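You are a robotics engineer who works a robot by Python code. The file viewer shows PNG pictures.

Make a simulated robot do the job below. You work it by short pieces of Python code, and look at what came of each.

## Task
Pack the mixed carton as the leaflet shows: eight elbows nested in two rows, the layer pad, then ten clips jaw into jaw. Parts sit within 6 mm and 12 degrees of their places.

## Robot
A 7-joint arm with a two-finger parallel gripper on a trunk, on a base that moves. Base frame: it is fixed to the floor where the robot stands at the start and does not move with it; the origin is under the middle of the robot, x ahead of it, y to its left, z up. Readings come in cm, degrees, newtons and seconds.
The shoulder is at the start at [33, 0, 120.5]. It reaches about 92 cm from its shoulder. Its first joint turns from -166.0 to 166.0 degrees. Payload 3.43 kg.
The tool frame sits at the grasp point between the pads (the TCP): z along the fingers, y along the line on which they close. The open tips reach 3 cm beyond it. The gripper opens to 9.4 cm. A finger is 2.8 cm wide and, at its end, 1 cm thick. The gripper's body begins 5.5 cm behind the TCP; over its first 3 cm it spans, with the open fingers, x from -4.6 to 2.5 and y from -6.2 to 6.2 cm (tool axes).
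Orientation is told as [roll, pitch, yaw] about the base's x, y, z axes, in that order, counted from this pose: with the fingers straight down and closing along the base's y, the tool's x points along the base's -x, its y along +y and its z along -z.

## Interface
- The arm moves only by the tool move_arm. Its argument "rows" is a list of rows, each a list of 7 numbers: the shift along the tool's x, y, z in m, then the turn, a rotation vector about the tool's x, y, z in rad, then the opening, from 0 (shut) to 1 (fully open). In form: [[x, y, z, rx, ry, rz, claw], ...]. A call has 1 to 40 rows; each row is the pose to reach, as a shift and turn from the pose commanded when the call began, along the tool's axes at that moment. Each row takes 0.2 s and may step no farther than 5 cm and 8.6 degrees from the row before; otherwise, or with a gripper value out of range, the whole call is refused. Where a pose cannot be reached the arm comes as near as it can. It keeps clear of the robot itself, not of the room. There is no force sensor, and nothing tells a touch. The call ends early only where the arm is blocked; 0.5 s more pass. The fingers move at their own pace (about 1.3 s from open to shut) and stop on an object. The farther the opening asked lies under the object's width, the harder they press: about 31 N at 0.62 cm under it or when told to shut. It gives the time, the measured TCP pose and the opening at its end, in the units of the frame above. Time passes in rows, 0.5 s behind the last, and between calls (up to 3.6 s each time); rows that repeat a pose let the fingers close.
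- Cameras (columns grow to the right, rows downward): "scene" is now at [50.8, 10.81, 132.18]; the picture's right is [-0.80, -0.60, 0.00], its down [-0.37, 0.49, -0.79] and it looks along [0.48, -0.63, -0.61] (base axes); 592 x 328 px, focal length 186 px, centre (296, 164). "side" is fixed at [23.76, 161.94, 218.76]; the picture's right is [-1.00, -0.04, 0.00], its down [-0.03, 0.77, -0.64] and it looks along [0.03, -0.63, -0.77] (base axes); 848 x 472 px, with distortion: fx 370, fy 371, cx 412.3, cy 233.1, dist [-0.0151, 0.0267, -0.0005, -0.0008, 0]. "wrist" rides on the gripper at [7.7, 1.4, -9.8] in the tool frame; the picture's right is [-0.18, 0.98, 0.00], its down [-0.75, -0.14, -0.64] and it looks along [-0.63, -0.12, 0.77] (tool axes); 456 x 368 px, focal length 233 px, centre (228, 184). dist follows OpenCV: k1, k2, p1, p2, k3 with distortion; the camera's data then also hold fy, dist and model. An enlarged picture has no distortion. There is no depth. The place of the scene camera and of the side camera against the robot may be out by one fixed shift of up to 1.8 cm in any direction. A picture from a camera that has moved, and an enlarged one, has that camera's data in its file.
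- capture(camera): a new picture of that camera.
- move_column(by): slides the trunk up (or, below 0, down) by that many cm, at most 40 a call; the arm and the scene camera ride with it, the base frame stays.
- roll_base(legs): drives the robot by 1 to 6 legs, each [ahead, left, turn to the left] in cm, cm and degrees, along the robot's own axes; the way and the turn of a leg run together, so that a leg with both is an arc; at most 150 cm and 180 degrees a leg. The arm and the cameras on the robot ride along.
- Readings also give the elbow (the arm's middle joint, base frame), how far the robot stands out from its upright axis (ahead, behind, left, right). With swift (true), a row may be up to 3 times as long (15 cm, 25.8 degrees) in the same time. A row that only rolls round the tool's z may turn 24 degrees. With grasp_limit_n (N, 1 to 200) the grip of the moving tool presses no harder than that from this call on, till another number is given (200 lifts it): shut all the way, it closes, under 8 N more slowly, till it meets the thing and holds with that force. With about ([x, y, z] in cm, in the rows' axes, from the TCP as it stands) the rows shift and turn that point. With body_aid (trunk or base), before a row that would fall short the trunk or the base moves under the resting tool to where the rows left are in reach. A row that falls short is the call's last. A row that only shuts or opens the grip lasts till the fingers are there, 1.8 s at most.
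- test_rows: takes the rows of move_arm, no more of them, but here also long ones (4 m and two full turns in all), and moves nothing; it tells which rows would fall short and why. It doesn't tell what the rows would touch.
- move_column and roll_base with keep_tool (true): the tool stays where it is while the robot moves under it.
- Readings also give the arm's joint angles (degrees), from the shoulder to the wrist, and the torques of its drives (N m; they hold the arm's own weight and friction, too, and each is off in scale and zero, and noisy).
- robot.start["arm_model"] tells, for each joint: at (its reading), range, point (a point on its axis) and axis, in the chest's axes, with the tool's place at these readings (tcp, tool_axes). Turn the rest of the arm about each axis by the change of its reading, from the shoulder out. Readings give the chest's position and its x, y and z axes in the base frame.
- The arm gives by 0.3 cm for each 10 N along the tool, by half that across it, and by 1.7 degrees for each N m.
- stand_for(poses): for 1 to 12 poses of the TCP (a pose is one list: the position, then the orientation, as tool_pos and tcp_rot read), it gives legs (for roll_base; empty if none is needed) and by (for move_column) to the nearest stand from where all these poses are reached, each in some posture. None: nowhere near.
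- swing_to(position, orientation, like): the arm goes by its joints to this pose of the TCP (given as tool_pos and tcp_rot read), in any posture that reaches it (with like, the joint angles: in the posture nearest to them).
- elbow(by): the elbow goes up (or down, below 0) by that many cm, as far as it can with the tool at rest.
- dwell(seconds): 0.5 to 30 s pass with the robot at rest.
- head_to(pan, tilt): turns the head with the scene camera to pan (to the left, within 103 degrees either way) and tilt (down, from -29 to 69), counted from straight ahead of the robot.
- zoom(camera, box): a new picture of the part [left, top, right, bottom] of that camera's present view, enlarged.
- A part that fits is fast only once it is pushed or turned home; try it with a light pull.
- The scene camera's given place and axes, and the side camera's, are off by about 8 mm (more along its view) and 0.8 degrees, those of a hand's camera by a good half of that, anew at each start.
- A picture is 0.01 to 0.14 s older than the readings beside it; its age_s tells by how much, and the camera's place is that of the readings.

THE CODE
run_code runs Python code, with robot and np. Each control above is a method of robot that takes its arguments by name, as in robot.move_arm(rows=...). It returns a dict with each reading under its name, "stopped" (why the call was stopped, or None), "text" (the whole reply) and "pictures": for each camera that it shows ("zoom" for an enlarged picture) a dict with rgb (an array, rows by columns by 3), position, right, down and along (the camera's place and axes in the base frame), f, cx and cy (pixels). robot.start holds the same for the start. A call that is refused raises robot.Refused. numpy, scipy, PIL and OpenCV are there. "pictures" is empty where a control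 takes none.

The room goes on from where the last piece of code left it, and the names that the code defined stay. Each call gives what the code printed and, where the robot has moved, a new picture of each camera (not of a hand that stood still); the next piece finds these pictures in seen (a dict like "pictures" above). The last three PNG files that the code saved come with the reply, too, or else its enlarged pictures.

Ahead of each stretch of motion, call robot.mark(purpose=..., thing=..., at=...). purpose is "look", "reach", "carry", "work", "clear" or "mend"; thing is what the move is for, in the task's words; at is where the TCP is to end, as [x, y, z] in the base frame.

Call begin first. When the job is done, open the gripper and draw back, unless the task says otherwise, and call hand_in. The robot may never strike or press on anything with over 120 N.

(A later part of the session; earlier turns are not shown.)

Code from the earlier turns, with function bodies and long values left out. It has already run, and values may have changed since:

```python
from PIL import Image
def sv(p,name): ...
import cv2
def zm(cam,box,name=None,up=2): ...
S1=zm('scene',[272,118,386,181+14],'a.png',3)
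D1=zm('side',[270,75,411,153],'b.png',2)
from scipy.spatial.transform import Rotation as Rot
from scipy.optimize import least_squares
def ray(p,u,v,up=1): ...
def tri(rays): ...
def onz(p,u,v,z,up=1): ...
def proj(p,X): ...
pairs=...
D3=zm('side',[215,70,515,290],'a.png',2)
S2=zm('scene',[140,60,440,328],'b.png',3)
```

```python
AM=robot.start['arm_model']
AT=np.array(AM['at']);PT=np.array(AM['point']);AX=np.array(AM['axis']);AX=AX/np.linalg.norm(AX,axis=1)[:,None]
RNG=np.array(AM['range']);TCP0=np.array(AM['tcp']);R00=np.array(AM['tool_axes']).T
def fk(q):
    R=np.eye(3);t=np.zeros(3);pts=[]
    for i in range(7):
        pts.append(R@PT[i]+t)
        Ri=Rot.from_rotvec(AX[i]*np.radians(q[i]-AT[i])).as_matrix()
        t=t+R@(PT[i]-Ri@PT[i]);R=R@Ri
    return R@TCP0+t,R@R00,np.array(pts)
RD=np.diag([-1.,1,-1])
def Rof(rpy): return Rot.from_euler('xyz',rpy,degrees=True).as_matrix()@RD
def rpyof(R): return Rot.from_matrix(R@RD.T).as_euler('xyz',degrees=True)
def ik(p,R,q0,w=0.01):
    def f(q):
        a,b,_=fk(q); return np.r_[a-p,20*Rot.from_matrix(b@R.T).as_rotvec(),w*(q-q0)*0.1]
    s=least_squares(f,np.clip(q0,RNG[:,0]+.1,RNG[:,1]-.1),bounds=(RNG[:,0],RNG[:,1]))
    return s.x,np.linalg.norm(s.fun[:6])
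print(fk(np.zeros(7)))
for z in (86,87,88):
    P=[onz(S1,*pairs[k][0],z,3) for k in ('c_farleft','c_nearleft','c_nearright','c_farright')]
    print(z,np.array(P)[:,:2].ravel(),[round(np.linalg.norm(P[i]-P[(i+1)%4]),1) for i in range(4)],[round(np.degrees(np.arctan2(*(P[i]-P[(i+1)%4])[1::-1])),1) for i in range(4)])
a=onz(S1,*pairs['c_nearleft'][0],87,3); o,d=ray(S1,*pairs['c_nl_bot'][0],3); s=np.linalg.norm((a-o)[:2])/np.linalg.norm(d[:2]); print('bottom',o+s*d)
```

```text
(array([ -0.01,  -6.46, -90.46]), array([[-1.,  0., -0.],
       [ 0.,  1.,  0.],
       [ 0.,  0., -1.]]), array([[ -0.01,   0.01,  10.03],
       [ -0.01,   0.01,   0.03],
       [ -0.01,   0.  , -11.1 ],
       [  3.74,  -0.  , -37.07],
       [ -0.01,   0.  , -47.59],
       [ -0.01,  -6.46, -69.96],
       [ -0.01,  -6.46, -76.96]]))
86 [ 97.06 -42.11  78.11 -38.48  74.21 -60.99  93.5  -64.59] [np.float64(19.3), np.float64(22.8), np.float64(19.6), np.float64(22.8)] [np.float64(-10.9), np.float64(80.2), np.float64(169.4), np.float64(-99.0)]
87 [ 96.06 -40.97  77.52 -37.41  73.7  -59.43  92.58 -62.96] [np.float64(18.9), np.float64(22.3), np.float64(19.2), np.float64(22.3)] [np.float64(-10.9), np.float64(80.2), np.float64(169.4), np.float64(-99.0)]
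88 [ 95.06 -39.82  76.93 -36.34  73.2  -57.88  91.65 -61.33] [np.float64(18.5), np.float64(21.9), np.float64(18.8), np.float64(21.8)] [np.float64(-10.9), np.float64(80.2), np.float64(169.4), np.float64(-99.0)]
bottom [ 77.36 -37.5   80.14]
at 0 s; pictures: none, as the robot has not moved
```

```python
base=np.array([32.,-14.]);hd=-10.5
Rh=Rot.from_euler('z',hd,degrees=True).as_matrix()
for zc in (120.5,126):
  ch=np.r_[base,zc]+Rh@np.array([33,0,0])
  print('chest',ch,'head',ch+Rh@np.array([17,12,12]))
  tg={'clip fl':onz(S2,465,400,82,3),'clip fr':onz(S2,693,325,82,3),'elb nl':onz(S2,548,580,82,3),'clip nr':onz(S2,808,450,82,3),'carton':np.array([85,-50,84.]),'cartonup':np.array([80,-42,97.]),'pad':np.array([81,-74,83.])}
  for k,P in tg.items():
    pc=Rh.T@(P-ch)
    az=np.degrees(np.arctan2(pc[1],pc[0]))
    for yaw in (0,):
        q,e=ik(pc,Rof([0,0,yaw]),np.array([-az+50,85,-50,80,-50,70,0.]))
        print(k,P,pc,q,round(e,2),'elbow',fk(q)[2][3])
```

```text
chest [ 64.45 -20.01 120.5 ] head [ 83.35 -11.31 132.5 ]
clip fl [128.78  -6.78  82.  ] [ 60.85  24.74 -38.5 ] [  -2.28   75.92  -95.62   29.78  -92.27   75.03 -146.96] 0.0 elbow [35.71  5.16 -9.35]
clip fr [120.5  -32.95  82.  ] [ 57.47  -2.5  -38.5 ] [  37.82   78.65 -103.4    63.14  -94.36   73.04 -152.71] 0.0 elbow [ 30.82 -19.31  -8.12]
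elb nl [97.95  0.86 82.  ] [ 29.13  26.63 -38.5 ] [   9.33   85.05 -114.84  105.4  -102.12   67.63  -80.45] 0.0 elbow [36.88 -2.6  -4.74]
clip nr [ 91.32 -24.71  82.  ] [ 27.27   0.28 -38.5 ] [  51.59   93.76 -126.9   126.93 -111.07   58.78  -99.98] 0.0 elbow [ 25.43 -27.25   0.21]
carton [ 85. -50.  84.] [ 25.67 -25.74 -36.5 ] [ 111.03   41.14  -81.15  116.13 -134.17  115.    170.78] 0.0 elbow [ -5.47 -24.51 -27.52]
cartonup [ 80. -42.  97.] [ 19.3  -18.78 -23.5 ] [ 124.42   49.19  -78.85  137.03 -111.22  115.    172.  ] 6.26 elbow [-13.11 -25.62 -23.66]
pad [ 81. -74.  83.] [ 26.11 -50.07 -37.5 ] [ 100.8    72.24  -91.52   67.58 -105.96   81.98  148.13] 0.0 elbow [ -2.95 -35.37 -11.38]
chest [ 64.45 -20.01 126.  ] head [ 83.35 -11.31 138.  ]
clip fl [128.78  -6.78  82.  ] [ 60.85  24.74 -44.  ] [  -8.99   70.73  -93.27   15.18  -92.08   70.57 -154.94] 0.0 elbow [ 33.92   9.16 -12.42]
clip fr [120.5  -32.95  82.  ] [ 57.47  -2.5  -44.  ] [  35.63   73.97 -105.36   56.95  -95.7    68.66 -155.44] 0.0 elbow [ 30.85 -17.66 -11.17]
elb nl [97.95  0.86 82.  ] [ 29.13  26.63 -44.  ] [   6.97   81.51 -120.29  100.13 -105.25   62.28  -80.78] 0.0 elbow [36.53 -1.2  -7.31]
clip nr [ 91.32 -24.71  82.  ] [ 27.27   0.28 -44.  ] [  46.48   90.56 -134.56  121.13 -116.44   52.73  -96.54] 0.0 elbow [ 27.49 -25.07  -2.24]
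carton [ 85. -50.  84.] [ 25.67 -25.74 -42.  ] [ 116.76   29.67  -82.11  113.27 -147.56  113.94  158.62] 0.0 elbow [ -5.16 -18.46 -31.95]
cartonup [ 80. -42.  97.] [ 19.3  -18.78 -29.  ] [ 128.36   44.    -87.82  136.54 -121.98  115.    172.  ] 4.19 elbow [-13.12 -22.6  -26.56]
pad [ 81. -74.  83.] [ 26.11 -50.07 -43.  ] [  99.3    66.9   -91.29   62.18 -110.14   78.39  145.2 ] 0.0 elbow [ -1.82 -34.24 -14.6 ]
at 0 s; pictures: none, as the robot has not moved
```

```python
robot.mark(purpose='reach',thing='the bench with the elbows and the carton',at=[43.6,-52.4,110.8])
r=robot.roll_base(legs=[[33.3,-11.0,-10.6]]); print(r['text'])
robot.mark(purpose='look',thing='the tray, the leaflet and the carton',at=r['tool_pos'])
r=robot.head_to(pan=-35,tilt=63); print(r['text'])
```

```text
time_s: 3.0
tool_pos: [43.8, -52.32, 110.58]
tcp_rot: [0.0, 0.0, -10.9]
finger_gap: 9.38
joint angles: [54.8, 90.8, 69.5, 135.0, 74.6, 103.7, -11.8]
joint torques: [1.05, 16.91, -6.85, -1.76, 0.78, -0.16, 0.1]
elbow: [76.86, -55.1, 122.18]
trunk travel left (down, up): [-40.0, 21.0]
robot x, y, heading: [32.3, -14.15, -11.0]
stands out: [58.9, 45.0, 33.6, 41.9]
chest position: [64.8, -20.18, 120.51]
chest axes: [[0.9823, -0.1874, 0.0], [0.1874, 0.9823, 0.0001], [0.0, -0.0001, 1.0]]
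head pan, tilt: [-52.8, 37.8]
time_s: 4.3
tool_pos: [43.79, -52.31, 110.58]
tcp_rot: [0.0, 0.0, -10.9]
finger_gap: 9.38
joint angles: [54.8, 90.8, 69.5, 135.0, 74.6, 103.7, -11.8]
joint torques: [0.33, 16.28, -7.18, -1.72, 0.74, -0.21, 0.14]
elbow: [76.86, -55.1, 122.18]
trunk travel left (down, up): [-40.0, 21.0]
robot x, y, heading: [32.27, -14.14, -11.0]
stands out: [59.0, 45.0, 33.6, 41.9]
chest position: [64.78, -20.16, 120.51]
chest axes: [[0.9823, -0.1872, -0.0001], [0.1872, 0.9823, 0.0001], [0.0001, -0.0001, 1.0]]
head pan, tilt: [-34.9, 63.1]
at 4 s; pictures: scene, wrist, side
```

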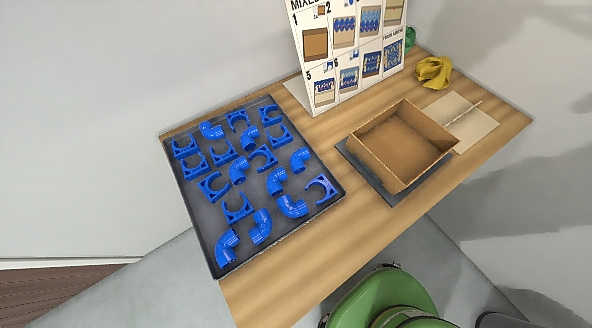

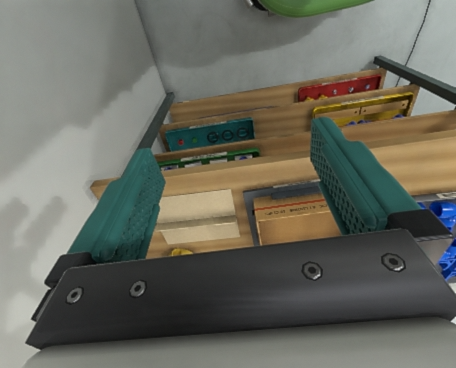

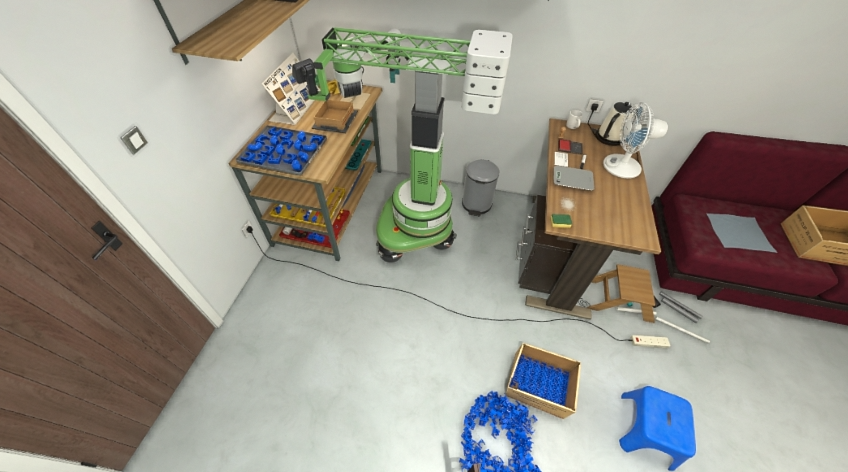

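```python
import pickle,time
np.set_printoptions(precision=3,suppress=True,linewidth=170)
BASEF={'scene':(592,328,186.0),'wrist':(456,368,233.2),'side':(848,472,370.)}
def hires(cam,box,k=6):
    W,H,f0=BASEF[cam]
    tw,th=W/k,H/k
    l,t,rr,b=box
    nx=max(1,int(np.ceil((rr-l-tw)/(tw-3)))+1); ny=max(1,int(np.ceil((b-t-th)/(th-3)))+1)
    xs=np.linspace(l,rr-tw,nx) if nx>1 else [min(max((l+rr-tw)/2,0),W-tw)]
    ys=np.linspace(t,b-th,ny) if ny>1 else [min(max((t+b-th)/2,0),H-th)]
    OW,OH=int((rr-l)*k),int((b-t)*k)
    acc=np.zeros((OH,OW,3),np.float32);wt=np.zeros((OH,OW),np.float32)
    out=None
    for y in ys:
        for x in xs:
            p=robot.zoom(camera=cam,box=[float(x),float(y),float(x+tw),float(y+th)])['pictures']['zoom']
            if out is None:
                out={a:b_ for a,b_ in p.items() if a!='rgb'}
                out['f']=f0*k;out['cx']=(W/2-l)*k;out['cy']=(H/2-t)*k;out['cam']=cam
            s=out['f']/p['f']
            M=np.array([[s,0,out['cx']-s*p['cx']+0.5*s-0.5],[0,s,out['cy']-s*p['cy']+0.5*s-0.5]])
            h,w=p['rgb'].shape[:2]
            m=np.minimum.outer(np.minimum(np.arange(h),np.arange(h)[::-1]),np.minimum(np.arange(w),np.arange(w)[::-1])).astype(np.float32).clip(0.01,12)
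            mm=cv2.warpAffine(m,M,(OW,OH))
            acc+=cv2.warpAffine(p['rgb'].astype(np.float32),M,(OW,OH),flags=cv2.INTER_CUBIC,borderMode=cv2.BORDER_REPLICATE)*mm[...,None];wt+=mm
    out['rgb']=(acc/np.maximum(wt,1e-6)[...,None]).clip(0,255).astype(np.uint8)
    return out
t0=time.time()
H1=hires('scene',[150,0,540,290])
print(time.time()-t0,{a:b for a,b in H1.items() if a!='rgb'},H1['rgb'].shape)
def crop(p,box,name,up=2):
    l,t,r_,b=box
    im=cv2.resize(p['rgb'][t:b,l:r_],None,fx=up,fy=up,interpolation=cv2.INTER_CUBIC)
    Image.fromarray(im).save(name)
crop(H1,[0,500,1250,1720],'a.png',1.3)
crop(H1,[1050,480,2150,1280],'b.png',1.6)
crop(H1,[780,0,1600,720],'c.png',2)
```

```text
52.34485721588135 {'position': array([ 84.71,  -8.41, 128.04]), 'right': array([-0.716, -0.698,  0.   ]), 'down': array([-0.622,  0.638, -0.453]), 'along': array([ 0.316, -0.324, -0.892]), 'f': 1116.0, 'cx': 876.0, 'cy': 984.0, 'age_s': 0.053, 'cam': 'scene'} (1740, 2340, 3)
at 4 s; pictures: a.png, b.png, c.png
```

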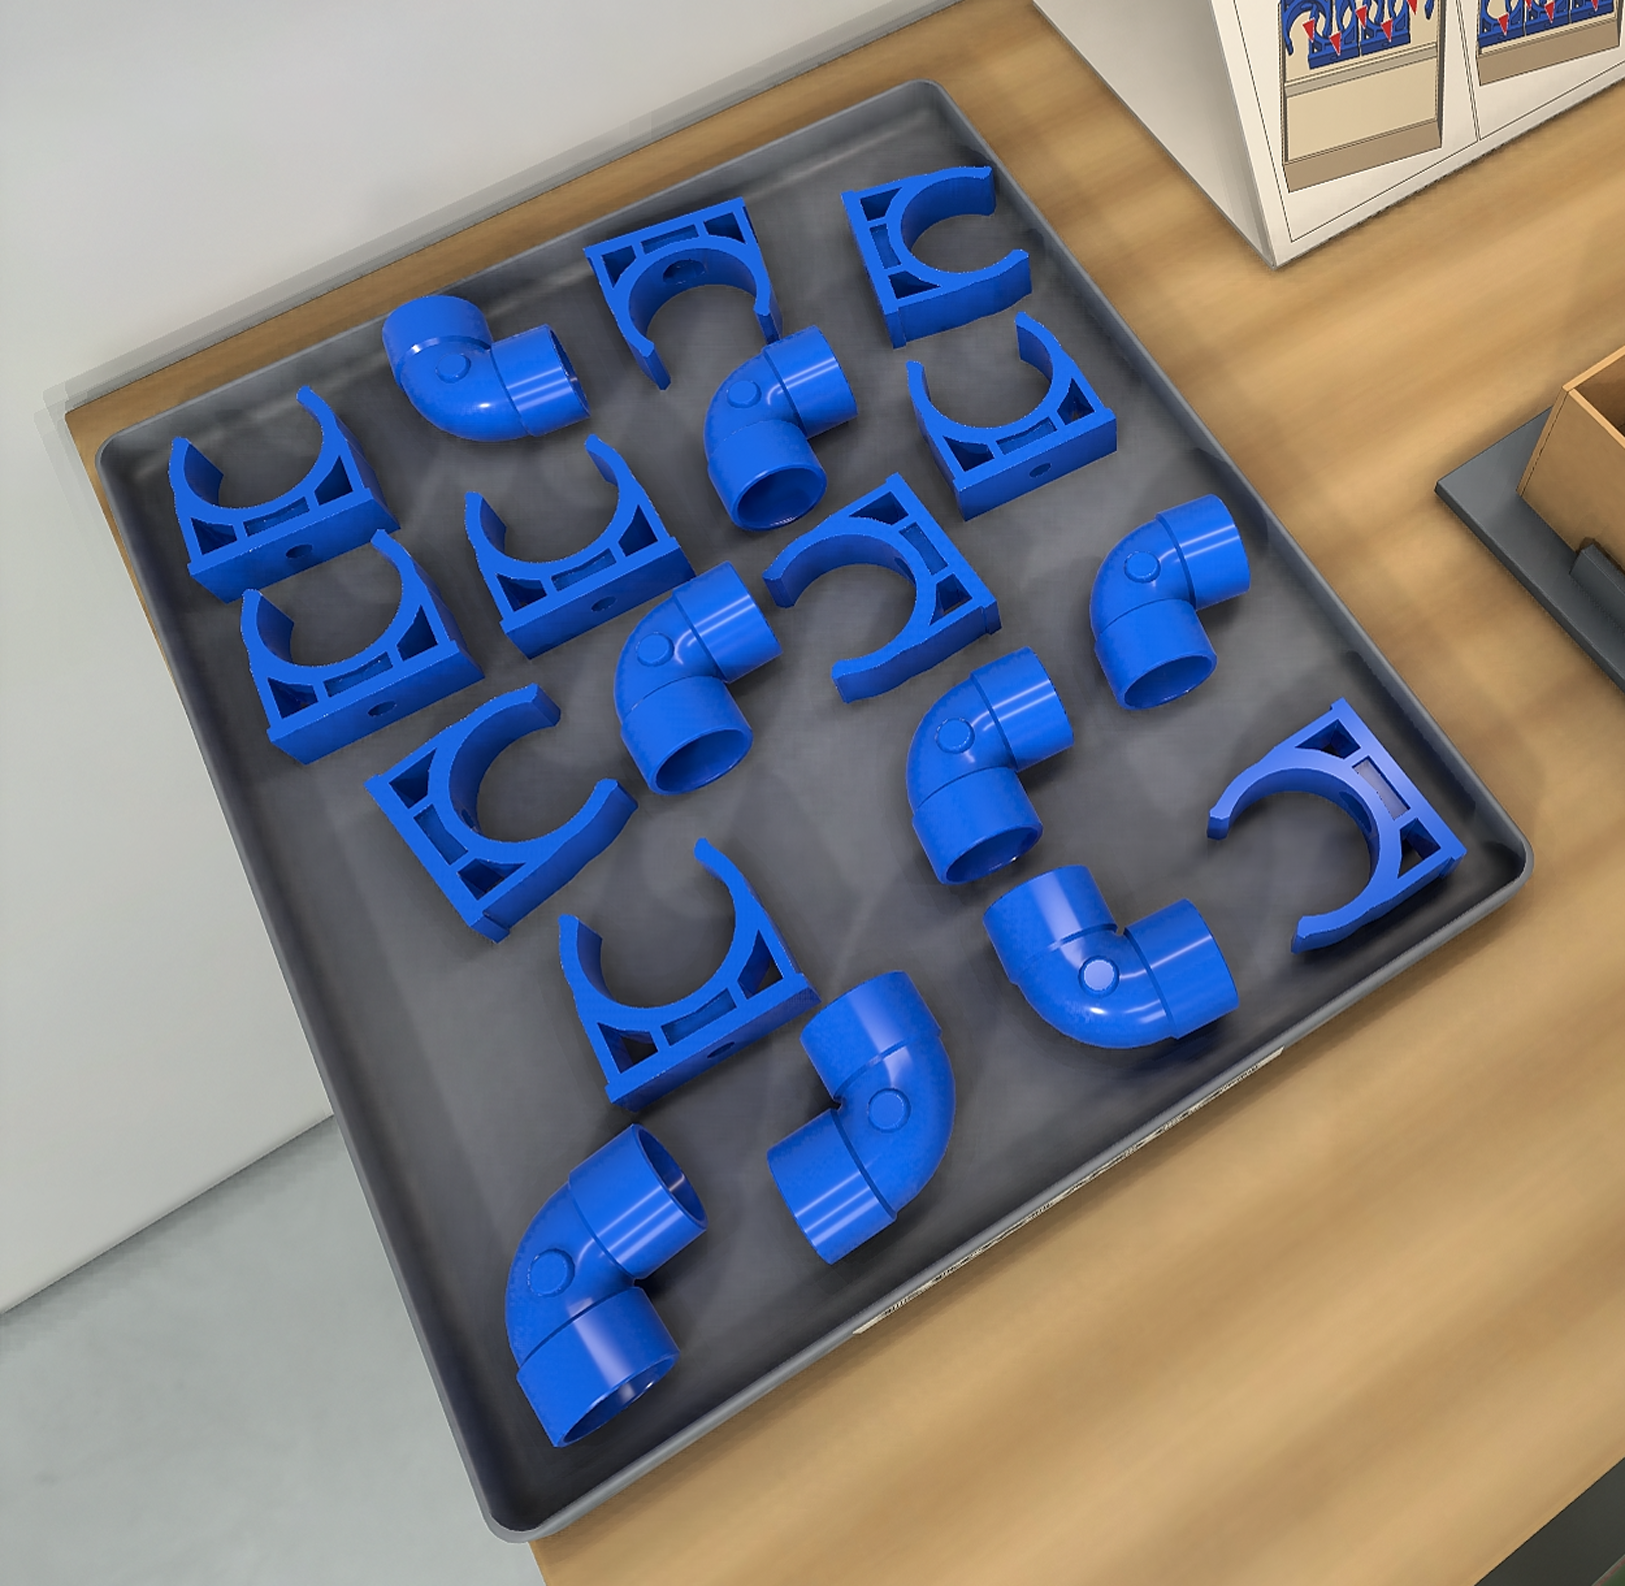

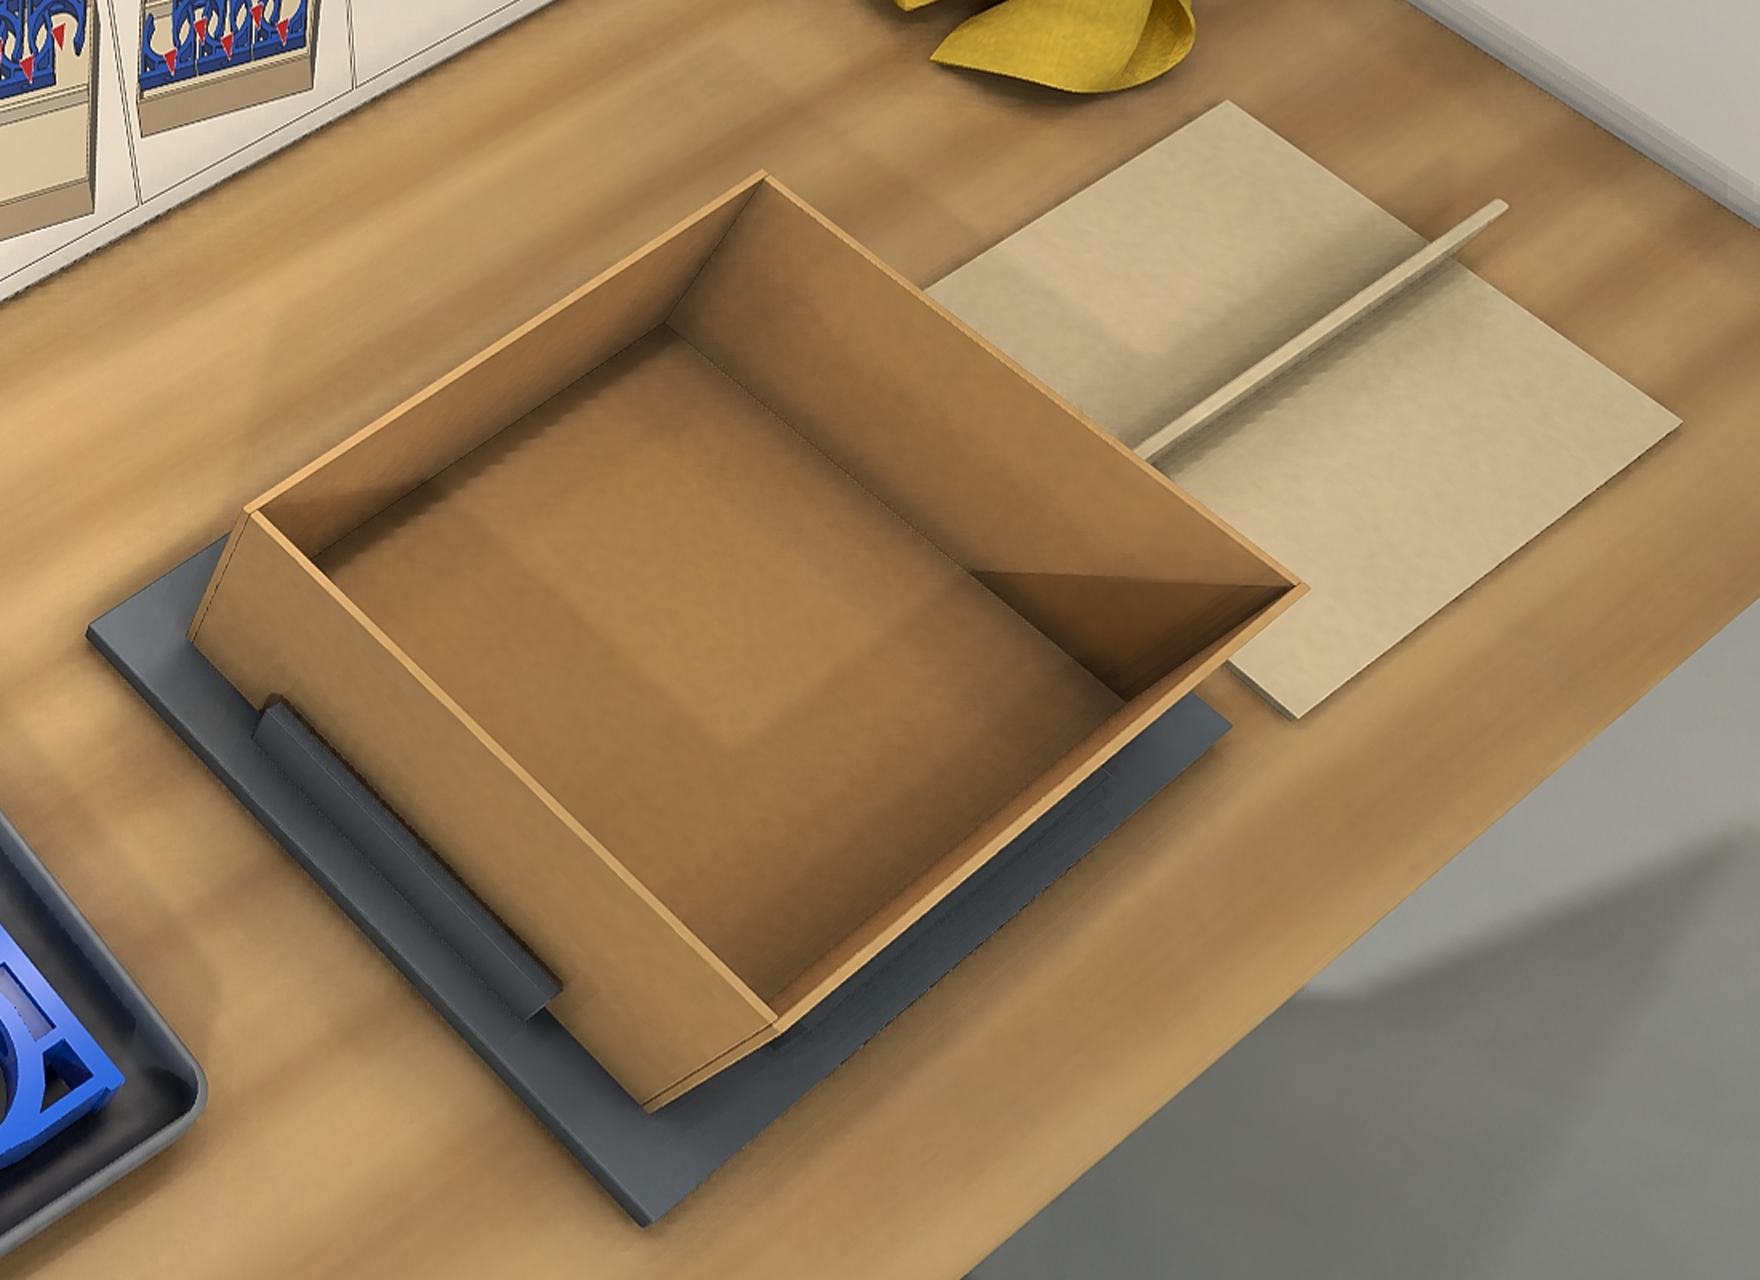

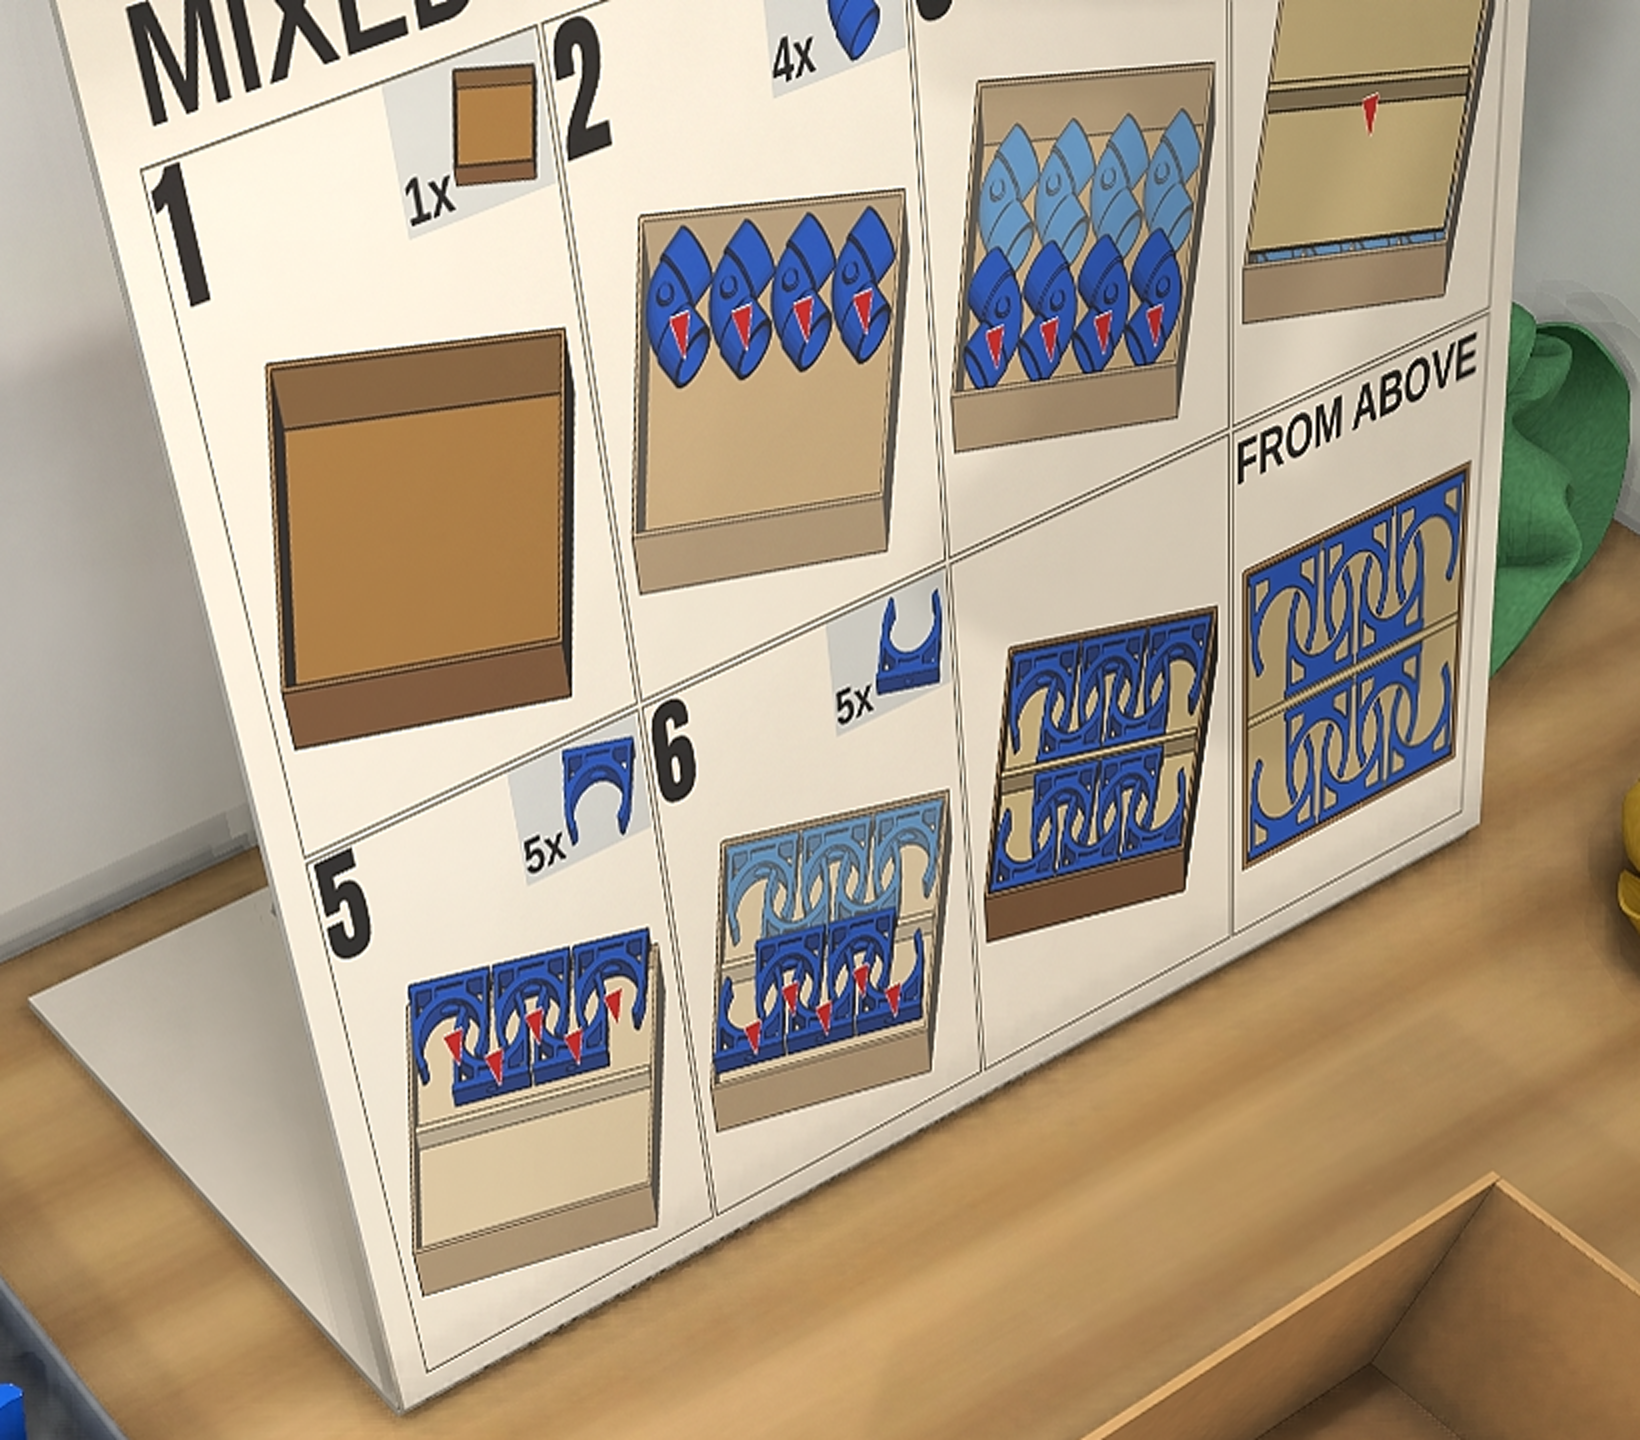

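```python
def b2H(u,v): return (1050+u/1.6,480+v/1.6)
def c2H(u,v): return (780+u/2,v/2)
hp={'c_farleft':b2H(244,510),'c_nearleft':b2H(780,1035),'c_nearright':b2H(1309,588),'c_farright':b2H(764,170),'c_nl_bot':b2H(650,1113),'plate_nl_top':b2H(650,1216),'plate_fl_top':b2H(88,625),'plate_nr_top':b2H(1232,725),
'pad_nl':b2H(1299,716),'pad_fr':b2H(1228,99),'rib':b2H(1504,202),'leaf_bl':c2H(402,1410),'leaf_br':c2H(1480,824),'in_fr_bot':b2H(667,324)}
for k,b in hp.items():
    x,e=tri([ray(S1,*pairs[k][0],3),ray(H1,*b)]); print(k,x,np.round(e,2))
def ortho(p,org,ex,ey,w,h,s):
    # picture of plane: pixel (i,j) = org+ex*(i+.5)/s+ey*(j+.5)/s
    I,J=np.meshgrid((np.arange(int(w*s))+.5)/s,(np.arange(int(h*s))+.5)/s)
    X=np.asarray(org)+I[...,None]*ex+J[...,None]*ey
    uv=proj(p,X).astype(np.float32)-0.5
    return cv2.remap(p['rgb'],uv[...,0],uv[...,1],cv2.INTER_CUBIC)
# leaflet homography by grid corners
src=np.float32([c2H(305,858),c2H(1488,312),c2H(1462,808),c2H(428,1371)])
dst=np.float32([[20,700],[1820,700],[1820,1270],[20,1270]])
Hm=cv2.getPerspectiveTransform(src-0.5,dst)
Image.fromarray(cv2.warpPerspective(H1['rgb'],Hm,(1860,1300),flags=cv2.INTER_CUBIC)).save('a.png')
```

```text
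c_farleft [ 94.946 -39.568  88.097] [0.11 0.11]
c_nearleft [ 76.789 -35.992  88.239] [0.07 0.07]
c_nearright [ 73.028 -57.205  88.294] [0.12 0.12]
c_farright [ 91.188 -60.459  88.476] [0.05 0.05]
c_nl_bot [ 76.797 -36.358  81.268] [0.08 0.08]
plate_nl_top [ 75.257 -34.06   80.913] [0.05 0.05]
plate_fl_top [ 97.501 -37.837  81.4  ] [0.06 0.06]
plate_nr_top [ 70.645 -59.145  81.329] [0.09 0.09]
pad_nl [ 69.122 -61.573  80.7  ] [0.09 0.09]
pad_fr [ 81.935 -85.4    81.164] [0.13 0.13]
rib [ 73.3   -83.272  83.523] [0.15 0.15]
leaf_bl [109.201 -41.771  80.853] [0.05 0.05]
leaf_br [100.278 -82.666  81.74 ] [0.14 0.14]
in_fr_bot [ 91.019 -60.441  81.808] [0.02 0.02]
at 4 s; pictures: a.png
```

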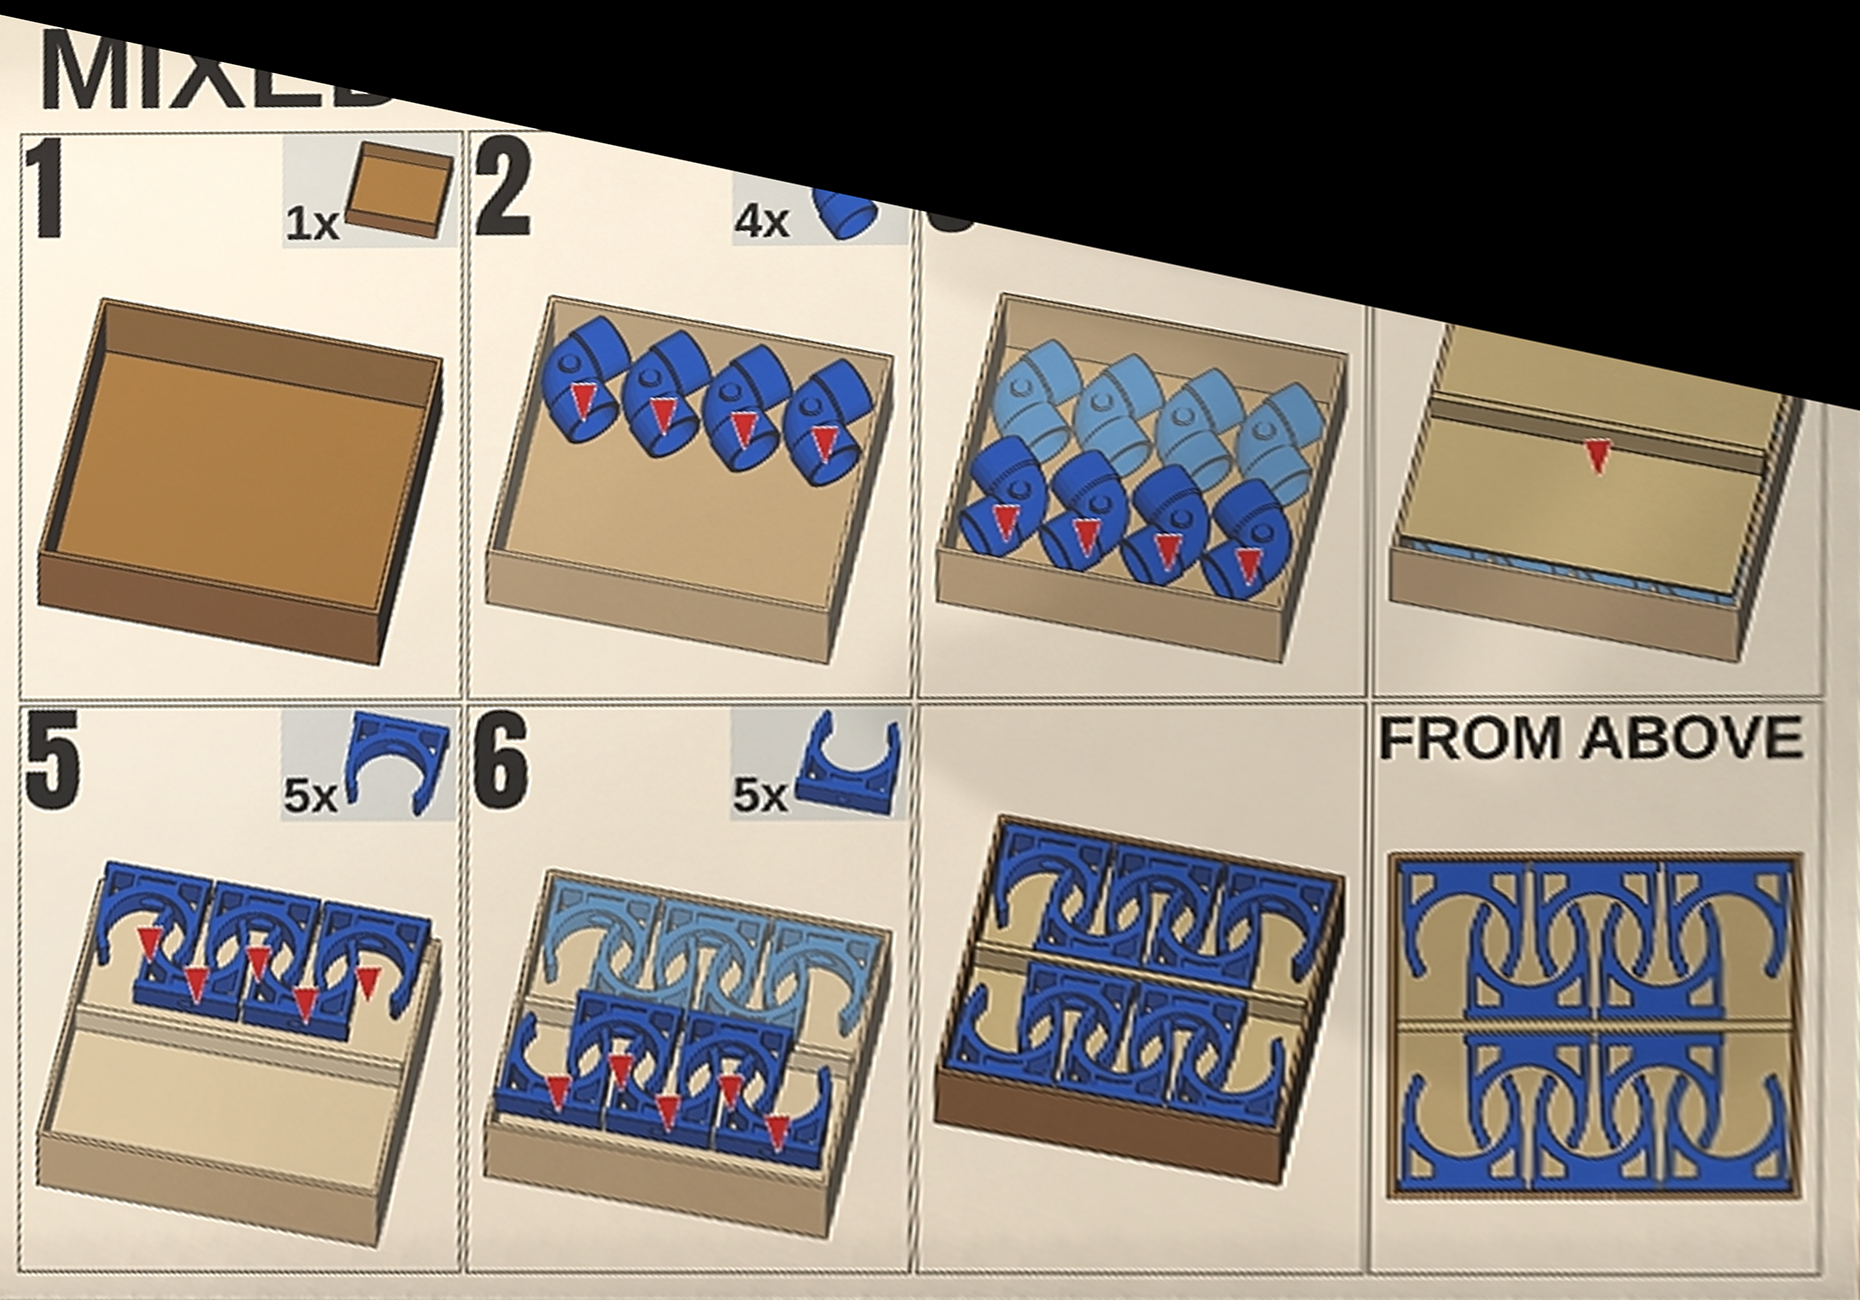

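```python
th=np.radians(-10.4);EX=np.array([np.cos(th),np.sin(th),0]);EY=np.array([-np.sin(th),np.cos(th),0])
a=onz(H1,425,1270,83.)
org=np.array([131.,2,83.2])
im=ortho(H1,org,-EY,-EX,38,42,40)
for i in range(0,42,2):
    cv2.line(im,(0,i*40),(12,i*40),(255,255,0),1);cv2.line(im,(i*40,0),(i*40,12),(255,255,0),1)
Image.fromarray(im).save('a.png')
def leafcrop(p,Hm,box,k,name):
    l,t,r_,b=box
    M=np.array([[k,0,-l*k],[0,k,-t*k],[0,0,1.]])@Hm
    im=cv2.warpPerspective(p['rgb'],M,(int((r_-l)*k),int((b-t)*k)),flags=cv2.INTER_CUBIC)
    Image.fromarray(im).save(name); return im
_=leafcrop(H1,Hm,[920,270,1370,680],3.5,'b.png')
_=leafcrop(H1,Hm,[1370,830,1820,1220],3.5,'c.png')
```

```text
at 4 s; pictures: a.png, b.png, c.png
```

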